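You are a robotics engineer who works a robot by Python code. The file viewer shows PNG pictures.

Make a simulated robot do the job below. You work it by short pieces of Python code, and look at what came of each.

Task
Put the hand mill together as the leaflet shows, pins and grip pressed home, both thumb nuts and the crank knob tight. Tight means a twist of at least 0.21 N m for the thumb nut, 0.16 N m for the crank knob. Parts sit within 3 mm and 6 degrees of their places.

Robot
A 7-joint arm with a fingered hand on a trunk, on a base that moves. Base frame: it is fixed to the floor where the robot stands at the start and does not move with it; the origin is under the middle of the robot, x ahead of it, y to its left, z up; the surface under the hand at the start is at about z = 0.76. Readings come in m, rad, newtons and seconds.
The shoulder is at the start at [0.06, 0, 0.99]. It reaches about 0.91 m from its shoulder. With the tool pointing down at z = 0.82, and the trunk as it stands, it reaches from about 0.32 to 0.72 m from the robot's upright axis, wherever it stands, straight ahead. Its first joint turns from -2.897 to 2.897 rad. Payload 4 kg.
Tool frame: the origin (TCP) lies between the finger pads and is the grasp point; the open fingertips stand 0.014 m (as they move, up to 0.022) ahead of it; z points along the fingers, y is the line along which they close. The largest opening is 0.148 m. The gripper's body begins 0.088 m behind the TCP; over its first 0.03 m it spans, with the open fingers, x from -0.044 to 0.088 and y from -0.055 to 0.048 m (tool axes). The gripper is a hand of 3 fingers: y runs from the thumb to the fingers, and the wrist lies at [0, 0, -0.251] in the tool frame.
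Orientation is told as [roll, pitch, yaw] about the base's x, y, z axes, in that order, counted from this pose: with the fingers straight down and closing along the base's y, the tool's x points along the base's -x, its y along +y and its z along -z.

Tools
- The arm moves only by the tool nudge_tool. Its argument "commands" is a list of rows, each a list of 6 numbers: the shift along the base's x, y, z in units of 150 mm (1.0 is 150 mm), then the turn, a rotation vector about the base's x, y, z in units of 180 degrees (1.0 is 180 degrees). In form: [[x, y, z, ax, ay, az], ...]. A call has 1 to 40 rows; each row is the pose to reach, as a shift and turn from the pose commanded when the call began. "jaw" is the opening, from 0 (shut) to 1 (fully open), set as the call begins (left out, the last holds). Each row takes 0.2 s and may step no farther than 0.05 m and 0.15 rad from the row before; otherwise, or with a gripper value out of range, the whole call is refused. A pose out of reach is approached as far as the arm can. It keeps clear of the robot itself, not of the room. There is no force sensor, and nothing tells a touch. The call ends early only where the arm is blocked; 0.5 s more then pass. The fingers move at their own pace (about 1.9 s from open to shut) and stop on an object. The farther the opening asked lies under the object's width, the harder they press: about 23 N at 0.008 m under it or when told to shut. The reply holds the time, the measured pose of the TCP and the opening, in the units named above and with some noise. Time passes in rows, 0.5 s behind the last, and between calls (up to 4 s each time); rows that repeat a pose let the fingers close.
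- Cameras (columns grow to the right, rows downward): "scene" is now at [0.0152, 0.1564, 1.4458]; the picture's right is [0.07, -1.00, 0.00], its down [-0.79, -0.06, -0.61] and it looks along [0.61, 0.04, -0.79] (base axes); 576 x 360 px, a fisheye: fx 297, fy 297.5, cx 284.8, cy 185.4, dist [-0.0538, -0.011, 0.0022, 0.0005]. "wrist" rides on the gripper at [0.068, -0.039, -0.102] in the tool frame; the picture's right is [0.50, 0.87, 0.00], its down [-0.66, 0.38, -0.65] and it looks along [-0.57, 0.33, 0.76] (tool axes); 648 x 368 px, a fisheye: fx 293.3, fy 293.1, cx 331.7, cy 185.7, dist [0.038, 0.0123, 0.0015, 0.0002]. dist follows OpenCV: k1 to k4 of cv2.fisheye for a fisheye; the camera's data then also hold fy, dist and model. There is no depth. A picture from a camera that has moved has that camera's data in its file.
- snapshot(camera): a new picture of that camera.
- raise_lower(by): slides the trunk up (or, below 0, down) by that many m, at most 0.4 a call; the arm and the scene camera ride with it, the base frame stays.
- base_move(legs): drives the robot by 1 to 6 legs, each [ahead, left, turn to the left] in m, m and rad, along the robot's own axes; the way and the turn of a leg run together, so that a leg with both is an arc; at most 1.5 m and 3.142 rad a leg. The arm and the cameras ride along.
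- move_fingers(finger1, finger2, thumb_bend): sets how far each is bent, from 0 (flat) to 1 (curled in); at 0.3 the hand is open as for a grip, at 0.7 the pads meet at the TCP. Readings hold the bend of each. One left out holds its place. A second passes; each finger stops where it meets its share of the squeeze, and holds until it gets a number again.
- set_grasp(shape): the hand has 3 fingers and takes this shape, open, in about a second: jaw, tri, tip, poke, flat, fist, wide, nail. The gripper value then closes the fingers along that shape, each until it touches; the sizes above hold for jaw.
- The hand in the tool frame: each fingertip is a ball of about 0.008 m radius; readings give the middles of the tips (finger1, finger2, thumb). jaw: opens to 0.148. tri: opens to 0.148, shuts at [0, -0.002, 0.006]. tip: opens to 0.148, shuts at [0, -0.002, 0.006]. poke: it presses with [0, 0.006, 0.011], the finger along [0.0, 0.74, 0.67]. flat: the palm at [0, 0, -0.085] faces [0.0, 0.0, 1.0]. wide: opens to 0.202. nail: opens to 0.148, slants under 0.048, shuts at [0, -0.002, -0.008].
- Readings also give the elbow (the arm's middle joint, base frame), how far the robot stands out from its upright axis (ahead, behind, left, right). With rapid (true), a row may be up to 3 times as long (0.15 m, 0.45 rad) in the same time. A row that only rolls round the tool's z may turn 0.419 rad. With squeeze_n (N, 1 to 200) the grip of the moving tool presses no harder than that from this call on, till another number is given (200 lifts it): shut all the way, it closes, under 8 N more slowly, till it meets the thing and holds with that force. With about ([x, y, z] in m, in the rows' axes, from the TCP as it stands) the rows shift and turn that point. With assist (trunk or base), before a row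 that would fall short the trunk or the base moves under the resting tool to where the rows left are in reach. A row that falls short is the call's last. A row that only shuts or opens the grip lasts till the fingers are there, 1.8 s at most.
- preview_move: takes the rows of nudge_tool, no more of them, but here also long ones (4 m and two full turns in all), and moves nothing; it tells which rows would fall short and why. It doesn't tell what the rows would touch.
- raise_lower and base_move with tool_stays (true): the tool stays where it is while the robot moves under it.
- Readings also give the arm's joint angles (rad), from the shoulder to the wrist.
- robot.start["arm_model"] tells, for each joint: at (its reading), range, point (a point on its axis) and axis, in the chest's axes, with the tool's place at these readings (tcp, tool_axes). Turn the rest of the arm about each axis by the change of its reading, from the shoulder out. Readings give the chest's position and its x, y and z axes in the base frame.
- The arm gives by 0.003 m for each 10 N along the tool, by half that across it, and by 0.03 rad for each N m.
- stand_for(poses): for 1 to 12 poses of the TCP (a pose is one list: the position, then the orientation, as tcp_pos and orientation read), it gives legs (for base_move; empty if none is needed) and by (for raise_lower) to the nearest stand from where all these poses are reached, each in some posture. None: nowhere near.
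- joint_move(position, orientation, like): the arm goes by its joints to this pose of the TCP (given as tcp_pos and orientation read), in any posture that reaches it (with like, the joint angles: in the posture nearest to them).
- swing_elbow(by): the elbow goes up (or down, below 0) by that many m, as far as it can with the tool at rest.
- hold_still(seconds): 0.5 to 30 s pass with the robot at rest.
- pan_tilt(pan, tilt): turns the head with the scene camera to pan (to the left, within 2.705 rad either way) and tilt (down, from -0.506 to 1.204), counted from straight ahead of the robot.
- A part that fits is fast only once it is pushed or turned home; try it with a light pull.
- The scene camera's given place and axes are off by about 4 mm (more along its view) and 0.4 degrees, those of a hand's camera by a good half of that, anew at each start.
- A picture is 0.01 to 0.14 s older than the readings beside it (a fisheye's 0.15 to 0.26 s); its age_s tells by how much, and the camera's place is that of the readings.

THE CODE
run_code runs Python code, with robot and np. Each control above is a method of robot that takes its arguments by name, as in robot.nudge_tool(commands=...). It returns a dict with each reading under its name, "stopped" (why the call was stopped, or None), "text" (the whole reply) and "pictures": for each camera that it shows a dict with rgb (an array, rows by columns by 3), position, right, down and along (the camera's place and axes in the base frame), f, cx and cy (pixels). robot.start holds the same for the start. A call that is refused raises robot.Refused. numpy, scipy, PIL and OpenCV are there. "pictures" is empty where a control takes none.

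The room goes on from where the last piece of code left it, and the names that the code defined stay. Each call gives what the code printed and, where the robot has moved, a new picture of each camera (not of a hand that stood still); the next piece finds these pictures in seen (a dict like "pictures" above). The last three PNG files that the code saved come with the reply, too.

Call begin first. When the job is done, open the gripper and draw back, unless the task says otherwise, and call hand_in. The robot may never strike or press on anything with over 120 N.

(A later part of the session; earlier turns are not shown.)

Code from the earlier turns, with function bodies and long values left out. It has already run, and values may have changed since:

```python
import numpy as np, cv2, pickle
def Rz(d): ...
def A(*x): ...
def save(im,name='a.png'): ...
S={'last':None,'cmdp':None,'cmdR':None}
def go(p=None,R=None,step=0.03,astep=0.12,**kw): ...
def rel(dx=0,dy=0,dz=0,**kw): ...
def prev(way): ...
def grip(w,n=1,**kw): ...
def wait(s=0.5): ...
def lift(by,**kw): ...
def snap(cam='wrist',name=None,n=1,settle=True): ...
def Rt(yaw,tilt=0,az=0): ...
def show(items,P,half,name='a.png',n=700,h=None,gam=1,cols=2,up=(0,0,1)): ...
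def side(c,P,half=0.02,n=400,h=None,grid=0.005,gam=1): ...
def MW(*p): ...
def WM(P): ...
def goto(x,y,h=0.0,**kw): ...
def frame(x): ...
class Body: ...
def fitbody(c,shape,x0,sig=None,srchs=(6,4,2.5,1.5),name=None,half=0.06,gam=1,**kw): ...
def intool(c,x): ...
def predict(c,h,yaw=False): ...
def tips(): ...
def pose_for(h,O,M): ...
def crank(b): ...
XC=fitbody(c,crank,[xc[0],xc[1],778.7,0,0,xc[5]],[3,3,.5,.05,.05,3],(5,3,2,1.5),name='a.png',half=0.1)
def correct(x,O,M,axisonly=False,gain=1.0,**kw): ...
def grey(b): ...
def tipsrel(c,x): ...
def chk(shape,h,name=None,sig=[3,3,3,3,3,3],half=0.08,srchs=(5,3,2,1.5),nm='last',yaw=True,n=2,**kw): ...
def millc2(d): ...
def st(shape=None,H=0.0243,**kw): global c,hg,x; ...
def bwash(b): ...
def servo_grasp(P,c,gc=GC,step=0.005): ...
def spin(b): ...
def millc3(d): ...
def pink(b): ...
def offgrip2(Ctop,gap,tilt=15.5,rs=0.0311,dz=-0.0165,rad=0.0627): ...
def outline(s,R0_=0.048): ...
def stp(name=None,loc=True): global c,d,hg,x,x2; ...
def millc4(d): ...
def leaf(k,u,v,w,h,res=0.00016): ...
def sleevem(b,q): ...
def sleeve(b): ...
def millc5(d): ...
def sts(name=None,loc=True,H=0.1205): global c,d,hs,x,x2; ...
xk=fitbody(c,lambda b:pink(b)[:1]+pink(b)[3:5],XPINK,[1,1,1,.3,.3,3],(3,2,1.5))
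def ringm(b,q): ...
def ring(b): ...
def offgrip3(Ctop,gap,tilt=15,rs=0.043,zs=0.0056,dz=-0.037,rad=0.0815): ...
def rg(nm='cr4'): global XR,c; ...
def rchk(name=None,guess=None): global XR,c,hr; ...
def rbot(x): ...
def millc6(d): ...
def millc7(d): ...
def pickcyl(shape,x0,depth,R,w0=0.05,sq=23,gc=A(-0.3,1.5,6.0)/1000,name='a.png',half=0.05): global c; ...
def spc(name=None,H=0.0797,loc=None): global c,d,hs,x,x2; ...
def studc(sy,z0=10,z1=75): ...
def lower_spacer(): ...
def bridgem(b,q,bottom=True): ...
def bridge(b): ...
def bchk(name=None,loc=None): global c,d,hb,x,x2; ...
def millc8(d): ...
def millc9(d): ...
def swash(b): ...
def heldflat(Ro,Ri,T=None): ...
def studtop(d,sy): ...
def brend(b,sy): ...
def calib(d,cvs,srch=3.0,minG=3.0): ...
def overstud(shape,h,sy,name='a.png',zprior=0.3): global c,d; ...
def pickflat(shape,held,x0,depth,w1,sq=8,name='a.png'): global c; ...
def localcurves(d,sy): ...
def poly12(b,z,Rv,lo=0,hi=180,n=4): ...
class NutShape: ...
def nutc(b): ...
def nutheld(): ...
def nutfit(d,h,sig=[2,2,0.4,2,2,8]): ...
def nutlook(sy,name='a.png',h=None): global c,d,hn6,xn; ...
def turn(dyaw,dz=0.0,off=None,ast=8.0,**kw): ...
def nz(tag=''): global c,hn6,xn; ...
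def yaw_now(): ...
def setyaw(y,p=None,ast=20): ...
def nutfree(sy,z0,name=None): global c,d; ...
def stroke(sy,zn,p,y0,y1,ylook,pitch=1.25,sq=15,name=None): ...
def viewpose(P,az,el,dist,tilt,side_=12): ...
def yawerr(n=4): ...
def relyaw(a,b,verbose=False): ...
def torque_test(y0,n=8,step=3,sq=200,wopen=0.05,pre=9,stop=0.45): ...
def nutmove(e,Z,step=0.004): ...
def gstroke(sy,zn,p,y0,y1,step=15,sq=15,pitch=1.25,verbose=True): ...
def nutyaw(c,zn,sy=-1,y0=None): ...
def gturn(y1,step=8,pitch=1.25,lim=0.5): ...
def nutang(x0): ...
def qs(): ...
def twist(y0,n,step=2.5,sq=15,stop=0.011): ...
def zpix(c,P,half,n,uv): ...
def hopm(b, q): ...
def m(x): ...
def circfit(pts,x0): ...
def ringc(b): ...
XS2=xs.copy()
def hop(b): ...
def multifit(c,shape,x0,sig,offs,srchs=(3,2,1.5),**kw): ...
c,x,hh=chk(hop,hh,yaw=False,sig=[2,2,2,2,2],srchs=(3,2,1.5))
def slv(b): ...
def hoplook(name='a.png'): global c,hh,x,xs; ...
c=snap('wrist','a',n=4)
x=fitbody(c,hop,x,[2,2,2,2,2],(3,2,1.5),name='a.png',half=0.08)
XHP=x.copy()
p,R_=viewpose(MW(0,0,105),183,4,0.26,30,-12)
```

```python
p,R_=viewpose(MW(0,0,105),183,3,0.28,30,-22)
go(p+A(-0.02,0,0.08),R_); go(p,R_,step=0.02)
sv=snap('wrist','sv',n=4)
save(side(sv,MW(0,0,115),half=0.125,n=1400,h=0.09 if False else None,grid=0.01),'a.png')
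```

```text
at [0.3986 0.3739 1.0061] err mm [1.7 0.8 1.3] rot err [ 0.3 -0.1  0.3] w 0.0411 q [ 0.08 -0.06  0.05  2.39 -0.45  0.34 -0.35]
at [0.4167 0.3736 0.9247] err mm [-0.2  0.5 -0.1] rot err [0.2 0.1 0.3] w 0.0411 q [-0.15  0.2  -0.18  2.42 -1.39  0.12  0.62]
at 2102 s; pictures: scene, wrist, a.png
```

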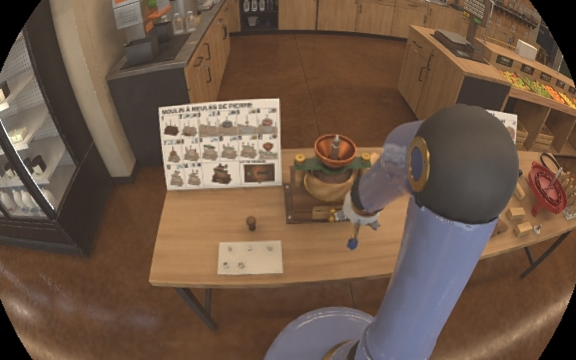

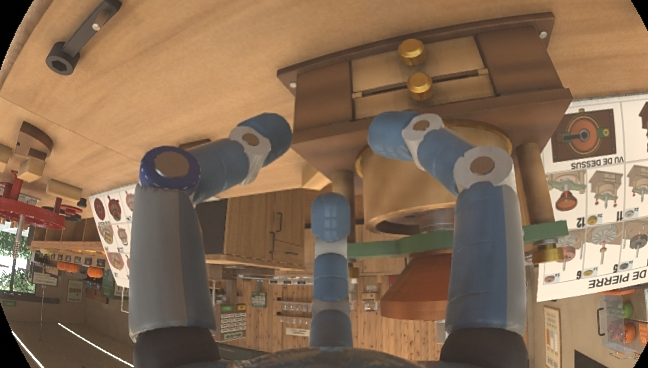

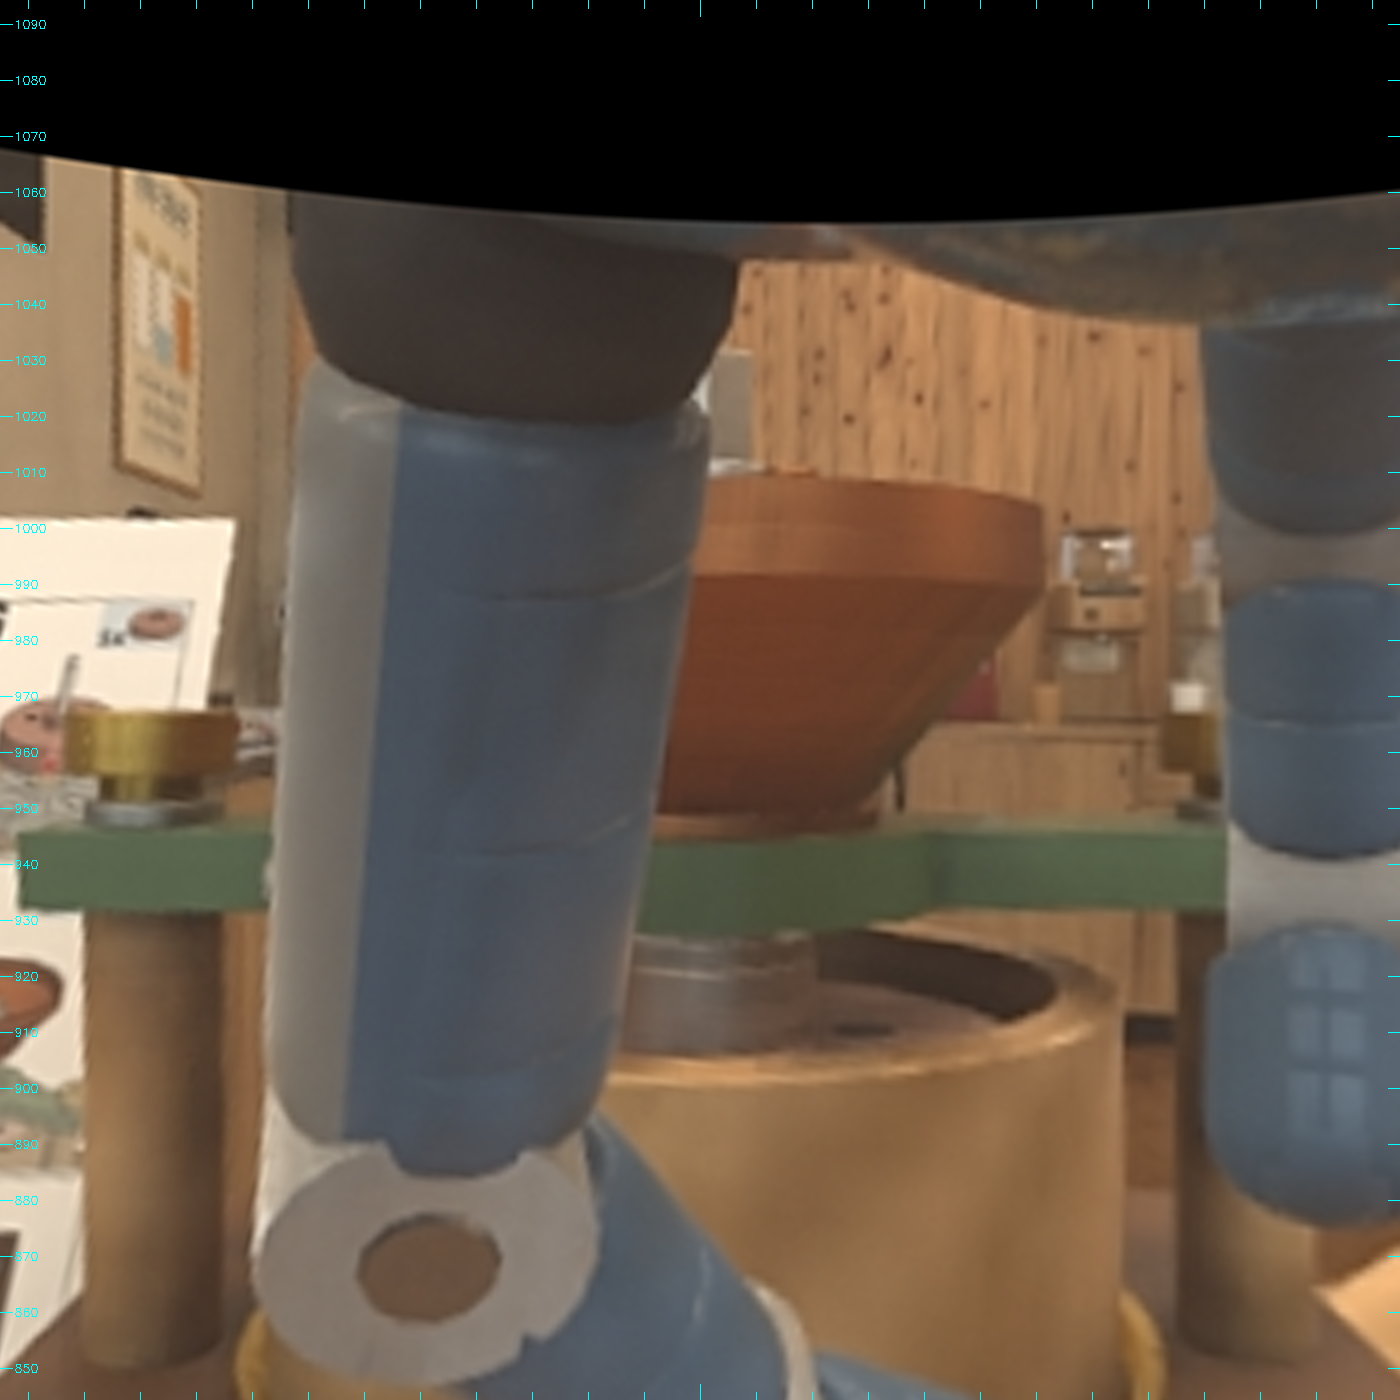

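```python
p,R_=viewpose(MW(0,0,105),183,3,0.28,30,-8)
go(p,R_,step=0.02)
sv=snap('wrist','sv2',n=4)
save(side(sv,MW(0,-50,105),half=0.08,n=1200,grid=0.01),'a.png')
```

```text
at [0.4222 0.4019 0.9247] err mm [-0.8  0.5 -0.1] rot err [-0.   0.1  0. ] w 0.0411 q [-0.07  0.2  -0.1   2.42 -1.47  0.01  0.48]
at 2103 s; pictures: scene, wrist, a.png
```

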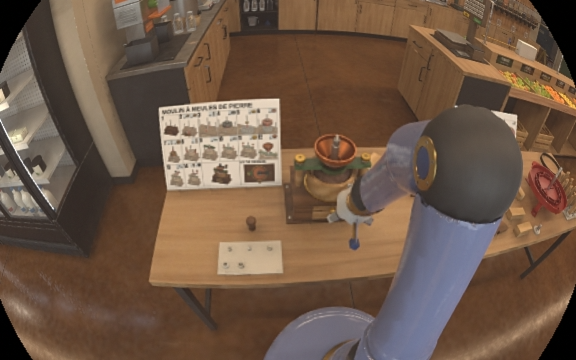

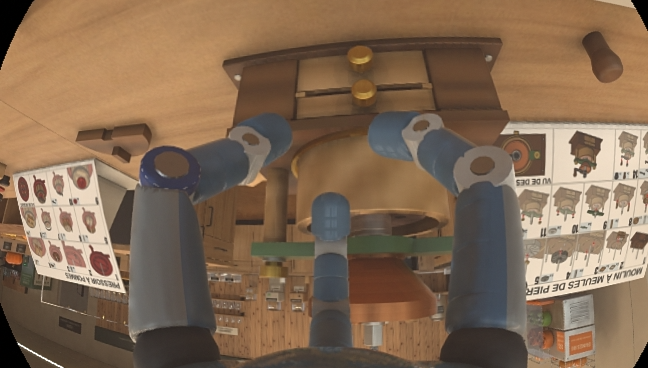

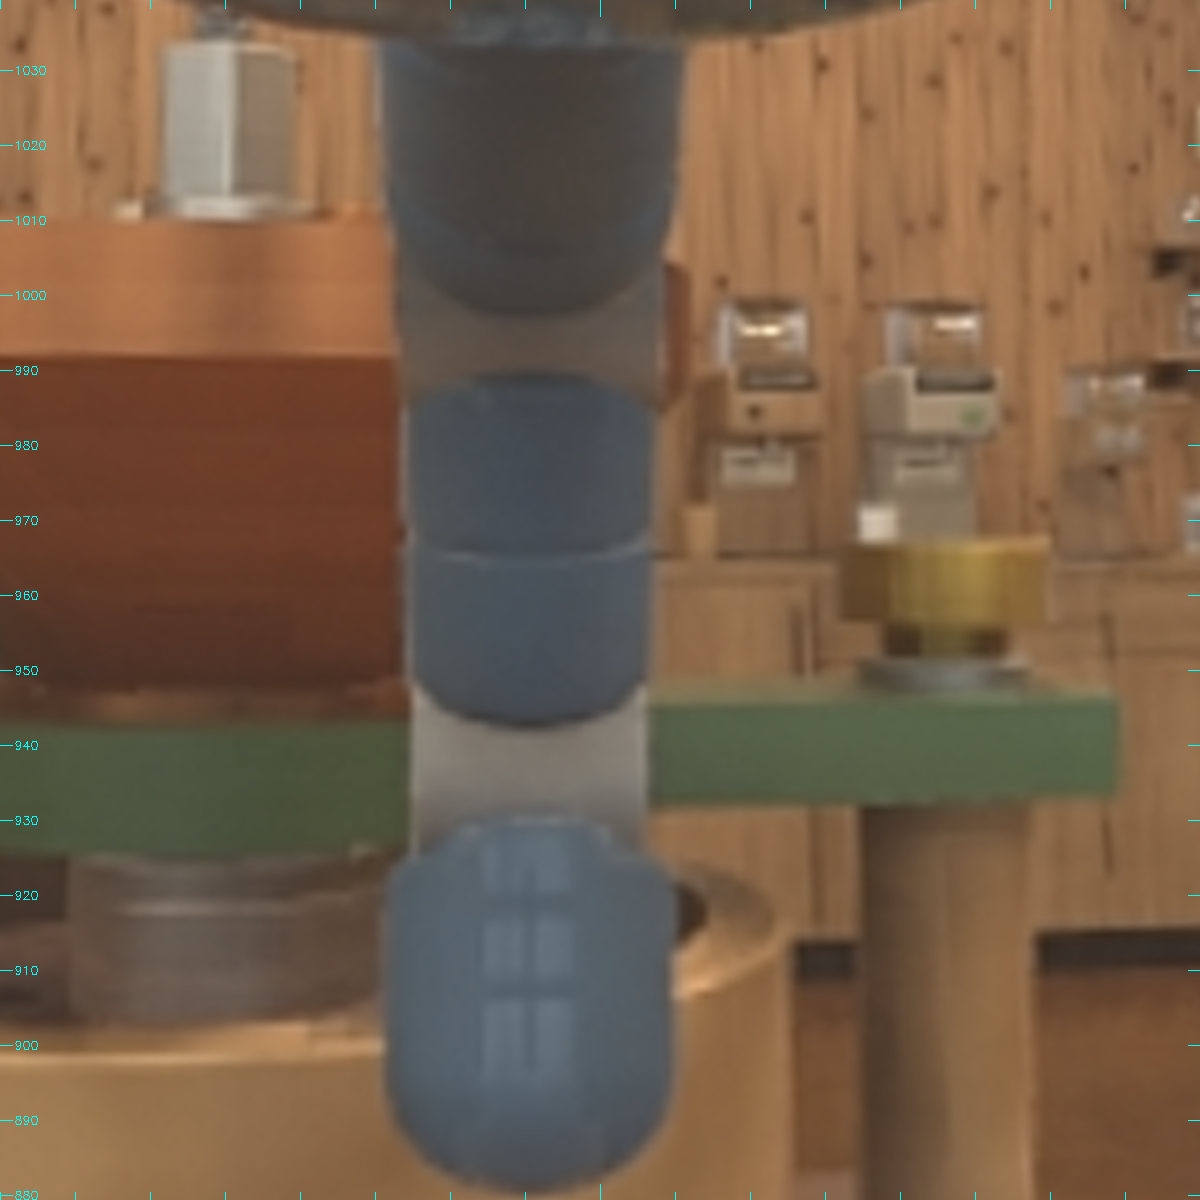

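```python
p,R_=viewpose(MW(0,0,105),183,3,0.28,30,-22)
go(p,R_,step=0.02); go(p+A(-0.02,0,0.08),R_)
go(A(0.37,0.42,1.03),Rt(340)); setyaw(364.2)
goto(-0.07,0.10)
lift(-0.04)
print(S['cmdp'],S['last']['chest position'],S['last']['joint angles'])
grip(0.058)
go(A(0.3635,0.087,0.86),Rt(364.2))
```

```text
at [0.4151 0.3734 0.9245] err mm [-1.8  0.3 -0.3] rot err [ 0.   0.1 -0.3] w 0.0411 q [-0.1   0.2  -0.12  2.42 -1.4   0.14  0.64]
at [0.3968 0.3739 1.0032] err mm [-0.1  0.8 -1.6] rot err [-0.   0.  -0.2] w 0.0411 q [ 0.12 -0.06  0.11  2.4  -0.48  0.34 -0.31]
at [0.3688 0.4208 1.0305] err mm [-1.2  0.8  0.5] rot err [-0.1  0.2 -0.2] w 0.0411 q [ 0.04  0.1   0.05  2.   -0.01  1.04 -1.21]
t 2111.1 tcp [0.3552, 0.1108, 1.03] rpy [-0.1  0.3  4.6] w 0.0411 bend [0.59, 0.59, 0.59] q [ 0.07  0.1   0.08  2.   -0.01  1.04 -1.62] stop None
[-0.0716, 0.1053, 0.01]
t 2112.7 tcp [0.3559, 0.1101, 0.9893] rpy [-0.1  0.3  4.6] w 0.0411 bend [0.59, 0.59, 0.59] q [ 0.07  0.1   0.08  2.   -0.01  1.04 -1.62] stop None
[0.356  0.111  0.9889] [-0.0693, 0.1058, 1.0411] [0.073, 0.099, 0.082, 2.002, -0.014, 1.045, -1.625]
at [0.3559 0.11   0.989 ] err mm [-0.1 -1.   0.1] rot err [ 0. -0. -0.] w 0.0587 q [ 0.07  0.1   0.08  2.   -0.01  1.04 -1.62]
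at [0.3623 0.087  0.8599] err mm [-1.2  0.  -0.1] rot err [-0.1  0.   0. ] w 0.0589 q [ 0.11  0.35  0.06  2.14 -0.04  0.65 -1.66]
at 2115 s; pictures: scene, wrist
```

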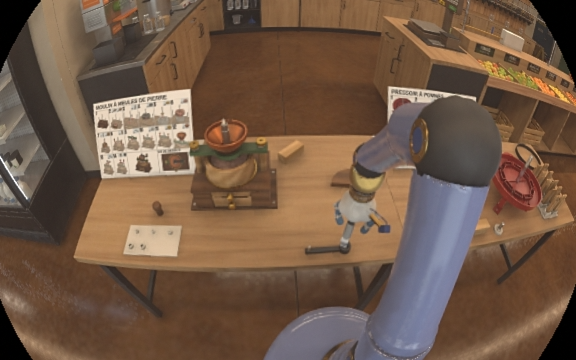

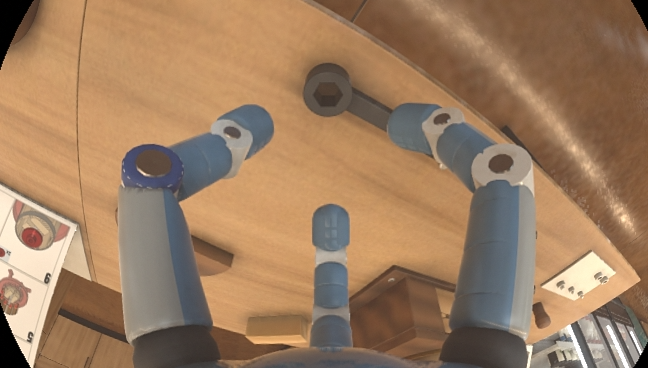

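```python
go(A(0.3635,0.087,0.82),step=0.015)
c=snap('wrist','a',n=3); print(XC,xk)
x=fitbody(c,crank,XC,[3,3,0.7,.2,.2,3],(5,3,2,1.5),name='a.png',half=0.09,gam=0.6)
```

```text
at [0.3623 0.0867 0.8196] err mm [-1.2 -0.3 -0.4] rot err [-0.1 -0.1  0. ] w 0.0589 q [ 0.11  0.44  0.05  2.17 -0.05  0.53 -1.65]
[363.4554  87.0541 779.0463  -0.0003   0.0011  94.1498] [583.9071 426.2616 909.3156  -0.0663   0.0629   4.0222]
fit n 50 of 94 med 0.16 in0.5 0.88 sd [0.18 0.12 0.35 0.19 0.19 0.21]
body [363.83  86.42 778.88  -0.03   0.1   94.27]
at 2116 s; pictures: scene, wrist, a.png
```

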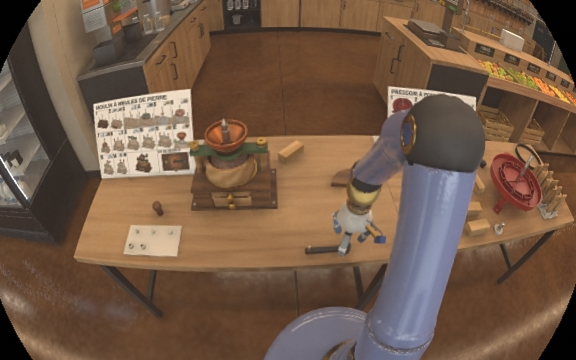

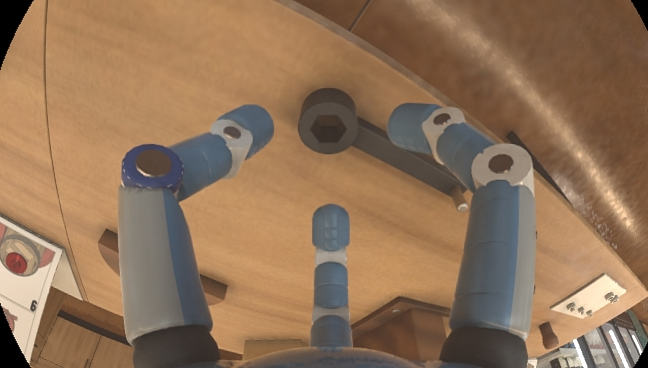

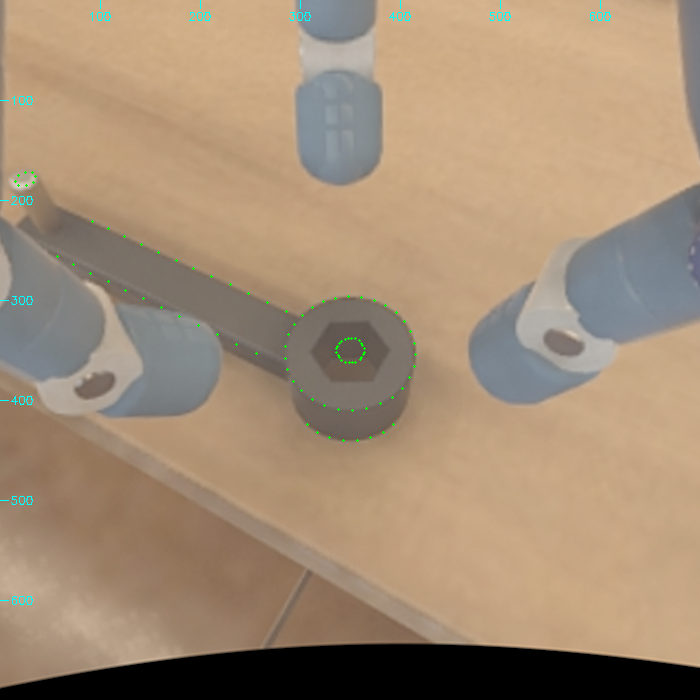

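```python
def crank(b): return [b.circ(0,16.8,30)]+b.hexa(0,10.3,30)+[b.seg((25,s*8,-10.2),(96,s*8,-10.2),12) for s in(1,-1)]+[b.circ(11.2,2.8,8,103.5,0),b.near(-20,16.8,45,8)]
def crankh(b): return [b.circ(0,16.8,30)]+b.hexa(0,10.3,30)+[b.seg((25,s*8,-10.2),(96,s*8,-10.2),12) for s in(1,-1)]+[b.circ(11.2,2.8,8,103.5,0),b.near(-20,16.8,25,6)]
x,hk=pickcyl(crank,x,0.0075,None,half=0.05)
print(x)
grip(0.040); grip(0.0,n=3,squeeze_n=15); wait(1); tips()
rel(0,0,0.01,step=0.003); rel(0,0,0.02,step=0.008)
c,x,hk=chk(crankh,hk,name='a.png',sig=[3,3,1,3,3,3],half=0.09,gam=0.6,n=3); tips()
```

```text
fit n 69 of 94 med 0.18 in0.5 0.93 sd [0.16 0.11 0.33 0.19 0.18 0.2 ]
body [363.78  86.38 779.09  -0.02   0.09  94.17]
shift [  1.82  -1.79 -41.11]
at [0.3631 0.0841 0.777 ] err mm [-2.2 -1.1 -1.9] rot err [-0.1 -0.1  0. ] w 0.0589 q [ 0.11  0.56  0.05  2.16 -0.07  0.42 -1.64]
fit n 75 of 94 med 0.15 in0.5 0.91 sd [0.14 0.09 0.22 0.18 0.17 0.16]
body [362.98  87.62 778.69  -0.05   0.16  94.03]
in tool [-0.0257  2.0918 -1.4123]
[362.9848  87.6158 778.6877  -0.0531   0.157   94.0305]
at [0.3628 0.0861 0.7781] err mm [-2.5  0.9 -0.8] rot err [-0.2 -0.1  0. ] w 0.0383 q [ 0.11  0.55  0.05  2.16 -0.07  0.43 -1.64]
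at [0.3627 0.0861 0.7778] err mm [-2.6  0.9 -1.1] rot err [-0.1 -0.1  0. ] w 0.0264 q [ 0.11  0.55  0.05  2.16 -0.07  0.42 -1.64]
bend [0.63, 0.63, 0.64] r [22.7 21.  18.8] z [4.9 5.1 6.4] w 0.0263
at [0.364  0.0842 0.7888] err mm [-1.3 -1.  -0.1] rot err [ 0.  -0.1  0. ] w 0.027 q [ 0.12  0.52  0.06  2.16 -0.06  0.45 -1.64]
at [0.3641 0.0856 0.8086] err mm [-1.2  0.4 -0.3] rot err [ 0.  -0.1  0. ] w 0.027 q [ 0.12  0.47  0.06  2.16 -0.06  0.51 -1.65]
fit n 43 of 92 med 0.14 in0.5 0.98 sd [0.18 0.13 0.27 0.55 0.55 0.5 ]
body [363.95  88.78 808.94  -4.58  -0.63  92.52]
in tool [-0.21  3.54 -1.04] drot [ 4.72 -0.5   1.49]
bend [0.63, 0.63, 0.64] r [22.  20.5 18.2] z [5.1 4.9 5.1] w 0.027
at 2125 s; pictures: scene, wrist, a.png
```

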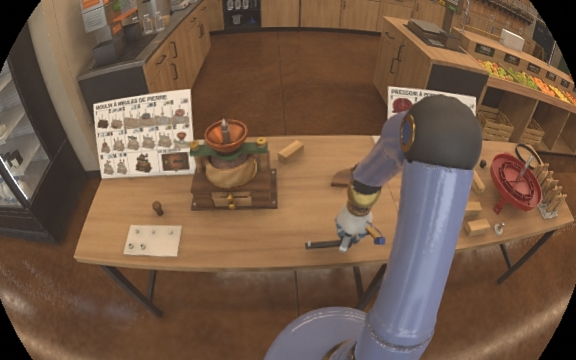

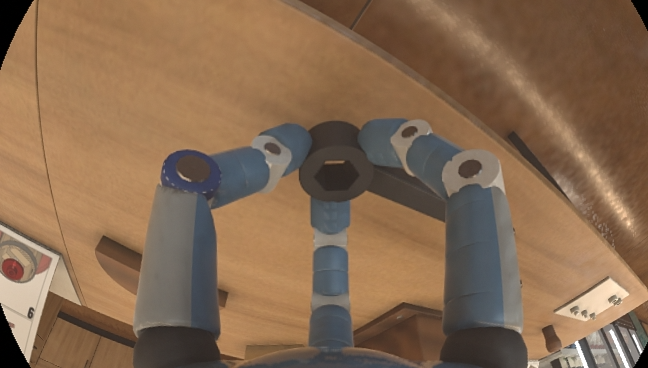

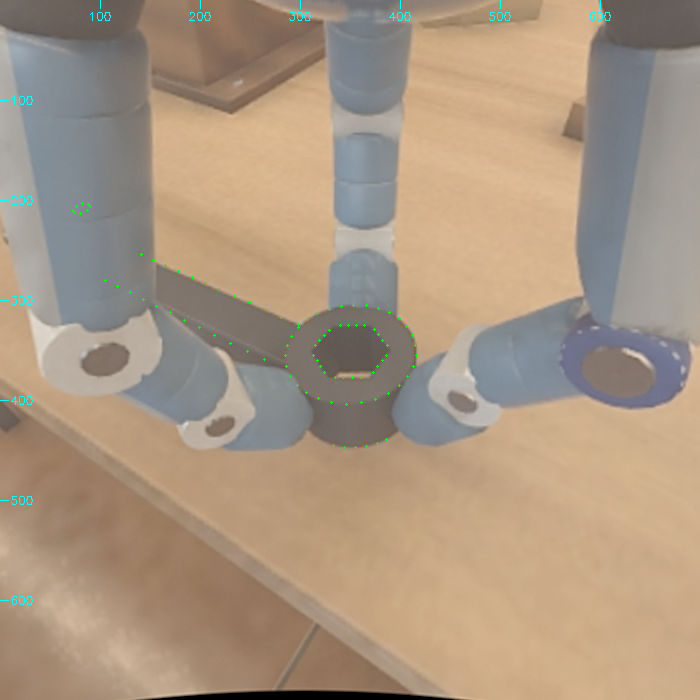

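```python
go(A(0.40,0.10,1.03),step=0.02)
lift(0.05)
setyaw(184.5,A(0.44,0.10,1.10))
c,x,hk=chk(crankh,hk,sig=[3,3,1,3,3,3],half=0.09,gam=0.6,n=3,srchs=(3,2,1.5))
goto(0.01,0.42)
c,x,hk=chk(crankh,hk,name='a.png',sig=[3,3,1,3,3,3],half=0.07,gam=0.6,n=3,srchs=(3,2,1.5)); tips()
print(S['cmdp'],S['last']['chest position'],S['last']['joint angles'])
```

```text
at [0.3993 0.0994 1.0283] err mm [-0.7 -0.6 -1.7] rot err [-0.  -0.2 -0. ] w 0.0268 q [ 0.13  0.18  0.11  1.78 -0.02  1.19 -1.64]
t 2129.0 tcp [0.3994, 0.1, 1.0777] rpy [-0.1 -0.1  4.2] w 0.0266 bend [0.63, 0.64, 0.64] q [ 0.08  0.18  0.06  1.77 -0.01  1.19 -1.65] stop None
fit n 46 of 92 med 0.16 in0.5 0.89 sd [0.19 0.14 0.31 0.55 0.52 0.78]
body [ 441.49   97.09 1100.91    4.74    0.98  -86.95]
in tool [-0.17  3.05 -0.44] drot [ 0.3  -0.24 -0.16]
t 2138.1 tcp [0.5248, 0.3991, 1.1005] rpy [   0.1    0.  -176.1] w 0.0269 bend [0.63, 0.64, 0.63] q [-0.21  0.3  -0.29  1.56  0.09  1.3   1.41] stop None
[0.0131, 0.4159, -0.001]
fit n 46 of 92 med 0.14 in0.5 0.98 sd [0.17 0.12 0.27 0.47 0.44 0.51]
body [ 524.84  397.25 1100.86    4.19    0.17  -88.63]
in tool [-0.16  2.84 -0.88] drot [-0.61  0.61  0.94]
bend [0.63, 0.64, 0.64] r [22.9 20.5 19.2] z [5.4 4.9 5.5] w 0.0267
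[0.5248 0.4    1.1   ] [0.0132, 0.4141, 1.0899] [-0.208, 0.295, -0.293, 1.559, 0.086, 1.302, 1.405]
at 2139 s; pictures: scene, wrist, a.png
```

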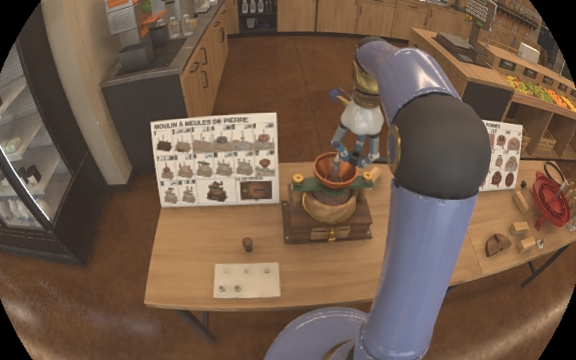

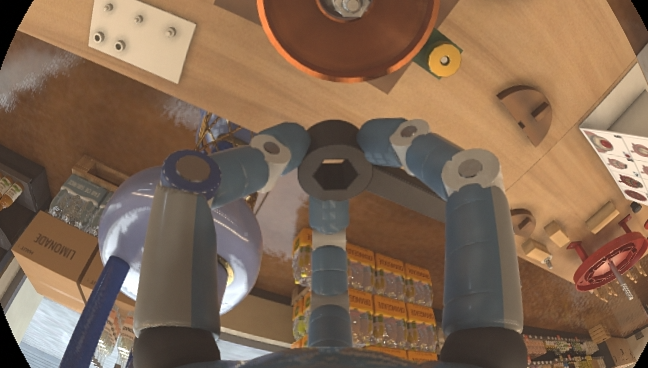

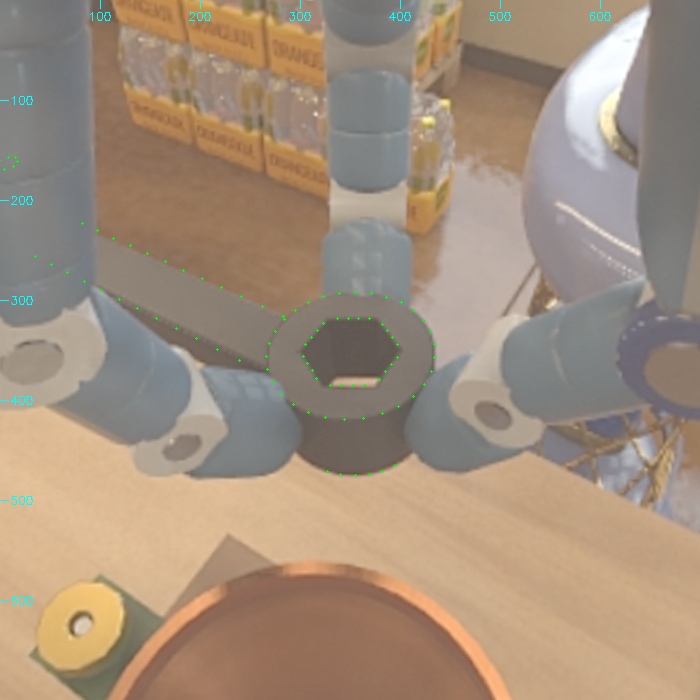

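```python
MK=Rz(273.9)
p,R_=pose_for(hk,MW(0.3,0.2,245),MK); go(p,R_,step=0.02)
p,R_=pose_for(hk,MW(0.3,0.2,225),MK); go(p,R_,step=0.01)
c,x,hk=chk(crankh,hk,sig=[2,2,1,2,2,2],gam=0.6,n=4,srchs=(3,2,1.5))
xs=fitbody(c,slv,XS2,[2,2,1.0,.1,.1,2],(3,2,1.5))
xo=fitbody(c,lambda b:hop(b)[:2],XHP,[2,2,2,.2,.2],(3,2,1.5))
print(XHP,WM(xs[:3]/1000),WM(x[:3]/1000))
show([(c,crankh(Body(c,*frame(x)))+slv(Body(c,*frame(xs))))],MW(0,0,195),0.05,'a.png',900,gam=0.7)
```

```text
at [0.5835 0.4295 1.0994] err mm [-0.4 -0.1  1.2] rot err [ 0.   0.2 -0.1] w 0.0266 q [-0.25  0.48 -0.27  1.29  0.05  1.38  1.46]
at [0.5836 0.4301 1.0794] err mm [-0.3  0.5  1.2] rot err [ 0.   0.1 -0.1] w 0.0266 q [-0.25  0.49 -0.27  1.34  0.05  1.32  1.46]
fit n 46 of 92 med 0.16 in0.5 0.93 sd [0.16 0.14 0.26 0.46 0.46 0.46]
body [ 583.92  427.87 1079.34    0.65    0.34  -85.3 ]
in tool [-0.02  2.8  -0.78] drot [ 0.6  -0.24 -0.89]
fit n 53 of 72 med 0.21 in0.5 0.83 sd [0.26 0.24 0.69 0.08 0.09 1.29]
body [ 584.08  426.88 1030.85   -0.18   -0.16    4.23]
fit n 78 of 120 med 0.11 in0.5 0.94 sd [0.06 0.05 0.17 0.16 0.17]
body [ 583.64  426.08 1002.35    0.2    -0.04]
[ 584.1993  426.3541 1002.7787    0.1198    0.0422] [  0.2798   0.2005 176.5722] [  0.1865   1.2024 225.0588]
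at 2142 s; pictures: scene, wrist, a.png
```

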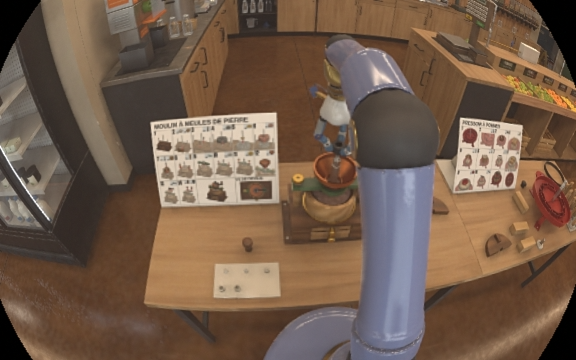

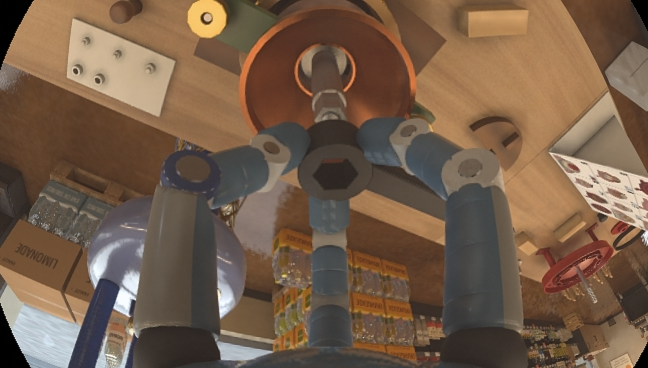

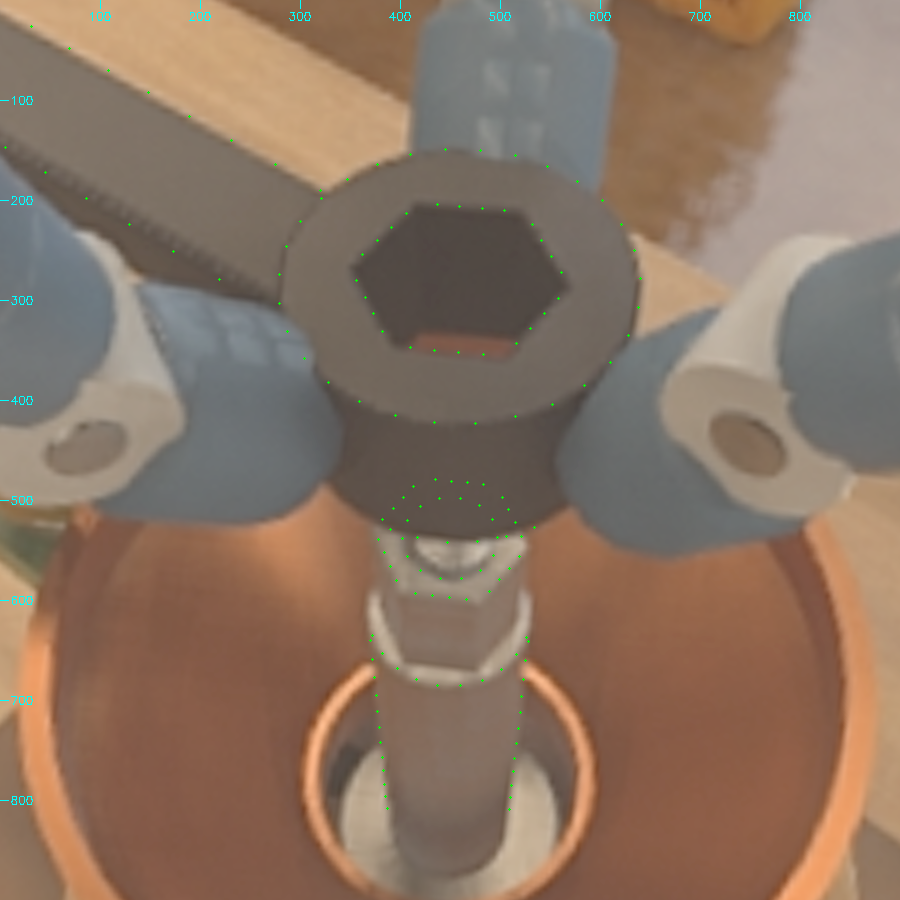

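```python
def cranklook(name=None):
    global c,x,hk,xo
    c=snap('wrist','cl',n=4)
    x=fitbody(c,crankh,predict(c,hk,True),[2,2,0.5,2,2,2],(3,2,1.5),verbose=False); hk=intool(c,x)
    xo=fitbody(c,lambda b:hop(b)[:2],xo,[2,2,2,.2,.2],(3,2,1.5),verbose=False)
    O,M=frame(x); bot=(O+M@A(0,0,-0.020))*1000; st=xo[:3]+A(0.55,0.95,28.6)
    e=bot-st; print('socket mouth from hex top',np.round(e,2),'tilt,yaw',np.round(x[3:],2),'in tool',np.round(hk[0]*1000,2),'tcp-cmd',np.round((np.array(S['last']['tcp_pos'])-S['cmdp'])*1000,1))
    if name: show([(c,crankh(Body(c,*frame(x)))+hop(Body(c,*frame(xo)))[:2])],x[:3]/1000+A(0,0,-0.01),0.06,name,900,gam=0.7)
    return e
e=cranklook()
correct(x,(x[:3]-e+A(0,0,17))/1000,MK,gain=0.7,step=0.005); e=cranklook()
go(S['cmdp']+(A(0,0,5)-e)/1000,step=0.004); e=cranklook()
go(S['cmdp']+(A(0,0,2)-e)/1000,step=0.002); e=cranklook('a.png')
```

```text
body [ 584.01  427.74 1079.49    0.9     0.21  -85.26]
body [ 583.69  426.12 1002.27    0.25   -0.12]
socket mouth from hex top [-0.3   0.99 28.62] tilt,yaw [  0.9    0.21 -85.26] in tool [ 0.    2.94 -0.88] tcp-cmd [-0.1  0.5  1.5]
at [0.5843 0.4284 1.0668] err mm [ 0.  -0.2  0.2] rot err [-0.   0.3  0.1] w 0.0269 q [-0.26  0.5  -0.27  1.36  0.05  1.3   1.47]
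body [ 585.28  426.42 1067.68    0.17    0.56  -85.55]
body [ 583.97  425.7  1002.6     0.26   -0.12]
socket mouth from hex top [ 0.57 -0.17 16.47] tilt,yaw [  0.17   0.56 -85.55] in tool [-0.03  2.93 -0.71] tcp-cmd [ 0.  -0.2  0.4]
at [0.583  0.4302 1.0554] err mm [-0.7  1.4  0.3] rot err [-0.   0.2  0.1] w 0.0274 q [-0.26  0.5  -0.27  1.39  0.05  1.26  1.47]
body [ 583.33  428.06 1056.16    0.48    0.59  -85.83]
body [ 583.63  426.2  1003.06    0.24   -0.13]
socket mouth from hex top [-1.05  1.08  4.5 ] tilt,yaw [  0.48   0.59 -85.83] in tool [-0.1   2.95 -0.7 ] tcp-cmd [-0.7  1.3  0.4]
at [0.5844 0.428  1.0522] err mm [-0.4  0.3 -0.4] rot err [-0.   0.2  0.1] w 0.0268 q [-0.26  0.5  -0.27  1.4   0.05  1.25  1.47]
body [ 585.26  426.16 1052.76    0.2     0.39  -85.67]
body [ 584.94  425.09 1001.67    0.25   -0.15]
socket mouth from hex top [-0.36  0.19  2.49] tilt,yaw [  0.2    0.39 -85.67] in tool [-0.04  2.85 -0.75] tcp-cmd [-0.4  0.3 -0.3]
at 2147 s; pictures: scene, wrist, a.png
```

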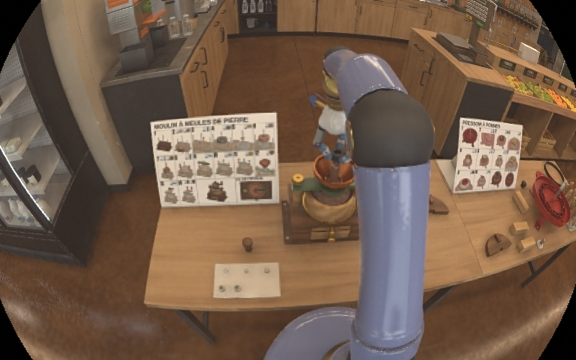

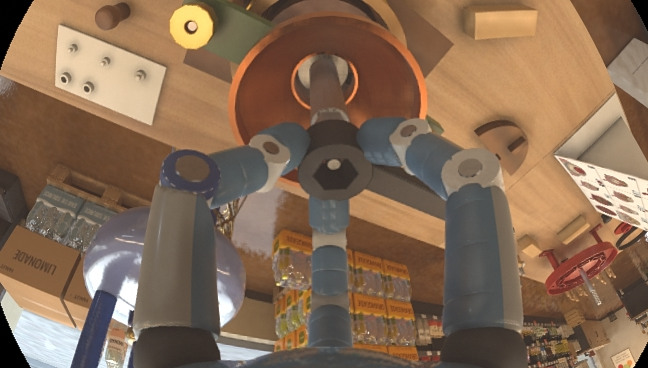

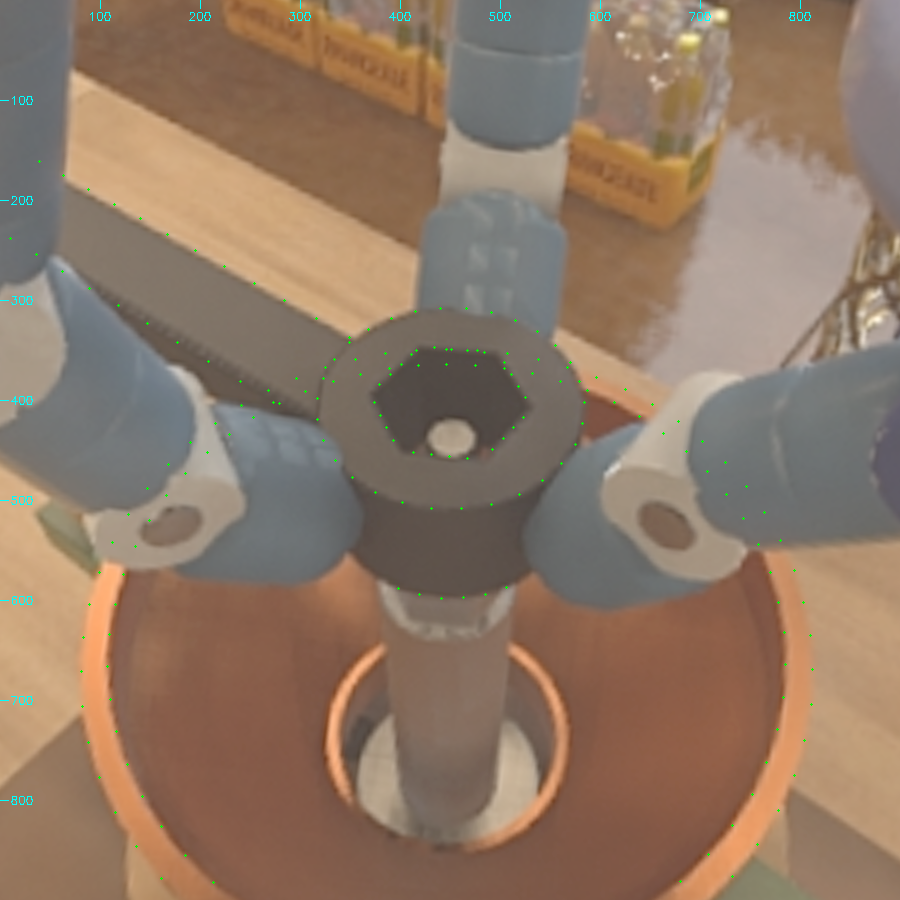

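```python
for k in range(6):
    dz=max(-4,-19.3-e[2]); 
    if dz>-0.8: break
    go(S['cmdp']+A(-0.4*e[0],-0.4*e[1],dz)/1000,step=0.002); z0=e[2]; e=cranklook('a.png')
    if e[2]-z0>dz+2.2: print('caught'); break
```

```text
at [0.5836 0.4277 1.0496] err mm [-1.3  0.   1. ] rot err [-0.   0.3  0.1] w 0.0268 q [-0.26  0.51 -0.27  1.4   0.05  1.25  1.47]
body [ 583.95  426.34 1050.75    0.13    0.3   -85.73]
body [ 583.08  426.04 1003.34    0.17   -0.13]
socket mouth from hex top [ 0.21 -0.61 -1.19] tilt,yaw [  0.13   0.3  -85.73] in tool [-0.04  2.85 -0.76] tcp-cmd [-1.3  0.   1.1]
at [0.5849 0.4282 1.0482] err mm [0.1 0.3 3.6] rot err [-0.   0.   0.2] w 0.0279 q [-0.26  0.51 -0.27  1.4   0.05  1.24  1.47]
body [ 585.2   426.61 1049.61   -0.27   -0.06  -85.62]
body [ 584.22  426.34 1002.61    0.13   -0.15]
socket mouth from hex top [ 0.45 -0.77 -1.6 ] tilt,yaw [ -0.27  -0.06 -85.62] in tool [-0.07  3.1  -1.52] tcp-cmd [0.1 0.3 3.7]
caught
at 2150 s; pictures: scene, wrist, a.png
```

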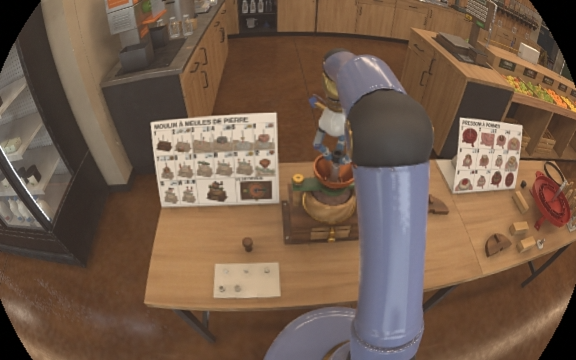

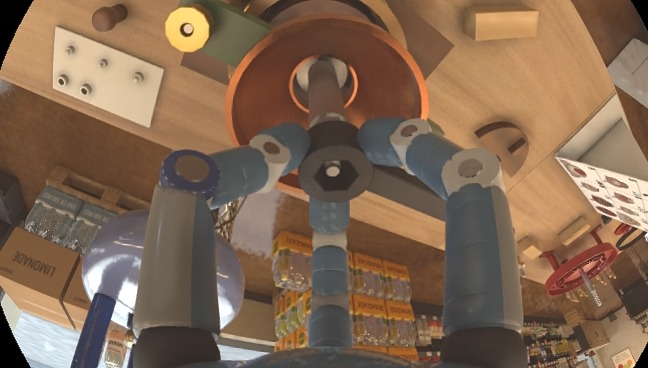

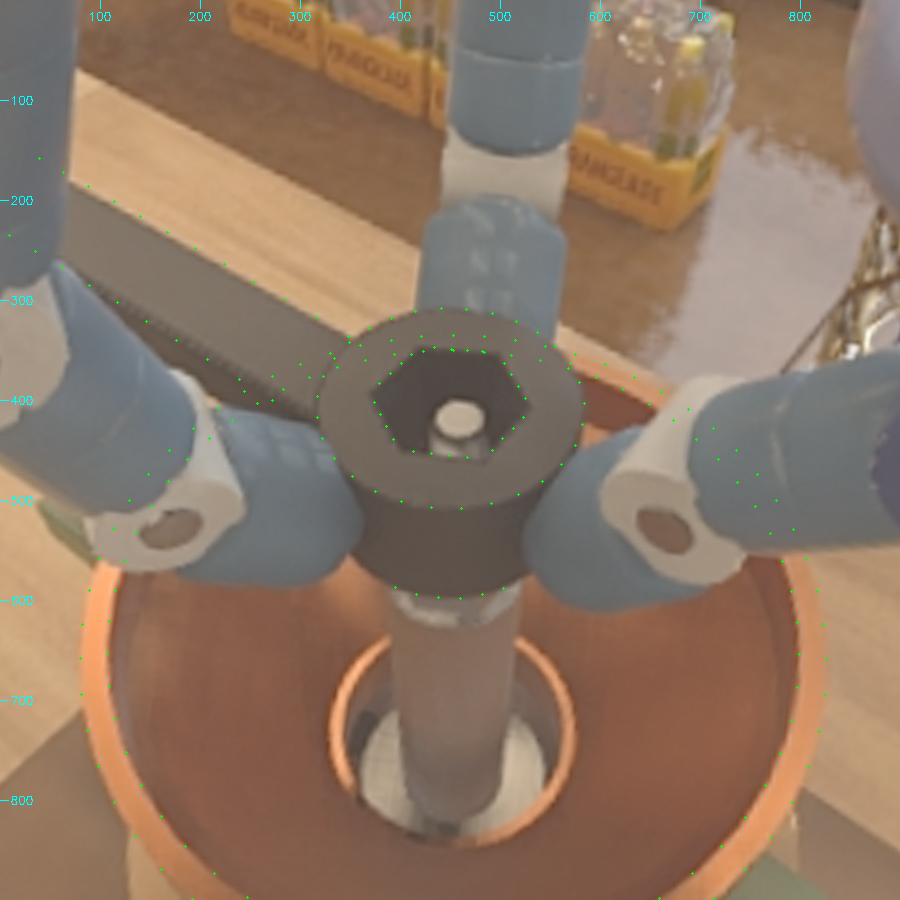

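```python
rel(0,0,0.0045,step=0.002); e=cranklook()
go(S['cmdp']+A(-e[0]-0.4,-e[1]+0.1,0)/1000,step=0.002); e=cranklook('a.png')
```

```text
at [0.5846 0.4295 1.0495] err mm [-0.2  1.6  0.4] rot err [-0.   0.1  0.2] w 0.0269 q [-0.26  0.51 -0.27  1.4   0.05  1.25  1.47]
body [ 585.33  426.88 1049.9    -0.22    0.26  -85.43]
body [ 583.91  426.07 1001.9     0.11   -0.15]
socket mouth from hex top [ 0.77 -0.22 -0.6 ] tilt,yaw [ -0.22   0.26 -85.43] in tool [ 0.19  2.71 -1.03] tcp-cmd [-0.1  1.6  0.4]
at [0.5849 0.4295 1.0504] err mm [1.3 1.3 1.3] rot err [-0.   0.1  0.2] w 0.0278 q [-0.26  0.51 -0.27  1.4   0.05  1.25  1.47]
body [ 585.15  427.02 1050.94    0.39    0.56  -85.41]
body [ 584.44  426.3  1003.01    0.09   -0.19]
socket mouth from hex top [-0.03 -0.09 -0.67] tilt,yaw [  0.39   0.56 -85.41] in tool [ 0.15  2.87 -0.97] tcp-cmd [1.3 1.2 1.3]
at 2153 s; pictures: scene, wrist, a.png
```

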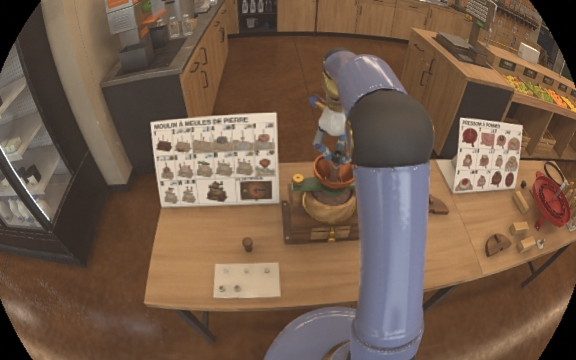

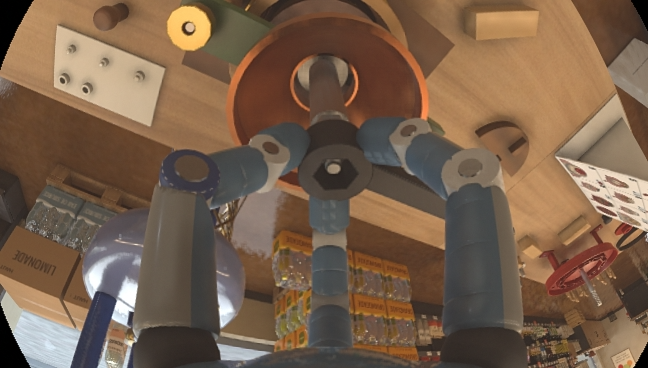

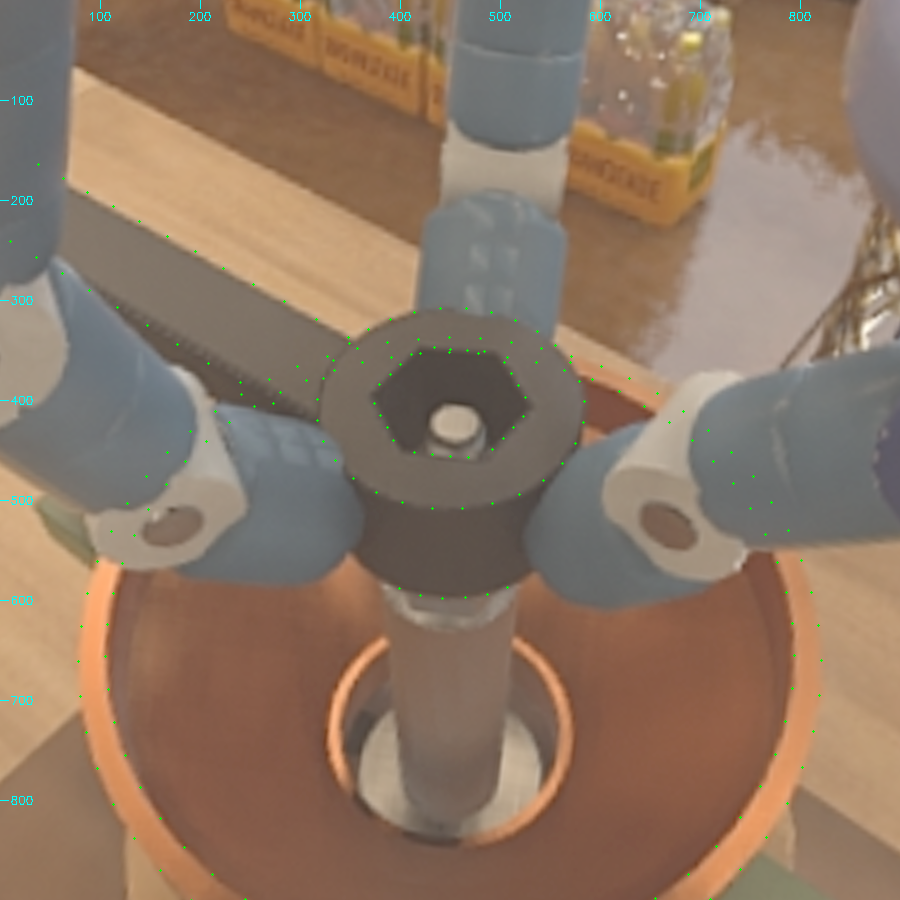

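```python
go(S['cmdp']+A(0.0,0.5,-1.5)/1000,step=0.001); e=cranklook()
go(S['cmdp']+A(0.0,0.0,-2)/1000,step=0.001); e=cranklook('a.png')
```

```text
at [0.5827 0.4286 1.0485] err mm [-0.9 -0.1  0.9] rot err [-0.   0.1  0.2] w 0.0275 q [-0.26  0.51 -0.27  1.41  0.05  1.24  1.47]
body [ 583.58  426.01 1049.45   -0.26    0.5   -85.26]
body [ 583.54  425.2  1002.26    0.06   -0.17]
socket mouth from hex top [-0.68 -0.24 -1.42] tilt,yaw [ -0.26   0.5  -85.26] in tool [ 0.13  2.88 -1.14] tcp-cmd [-0.9 -0.1  0.9]
at [0.5823 0.4304 1.0478] err mm [-1.3  1.7  2.2] rot err [-0.1  0.   0.2] w 0.0274 q [-0.26  0.51 -0.27  1.41  0.05  1.24  1.47]
body [ 583.21  427.12 1049.24   -1.21    0.04  -85.25]
body [ 583.55  426.1  1002.24    0.06   -0.23]
socket mouth from hex top [-0.91 -0.35 -1.59] tilt,yaw [ -1.21   0.04 -85.25] in tool [ 0.09  2.73 -1.52] tcp-cmd [-1.3  1.7  2.3]
at 2156 s; pictures: scene, wrist, a.png
```

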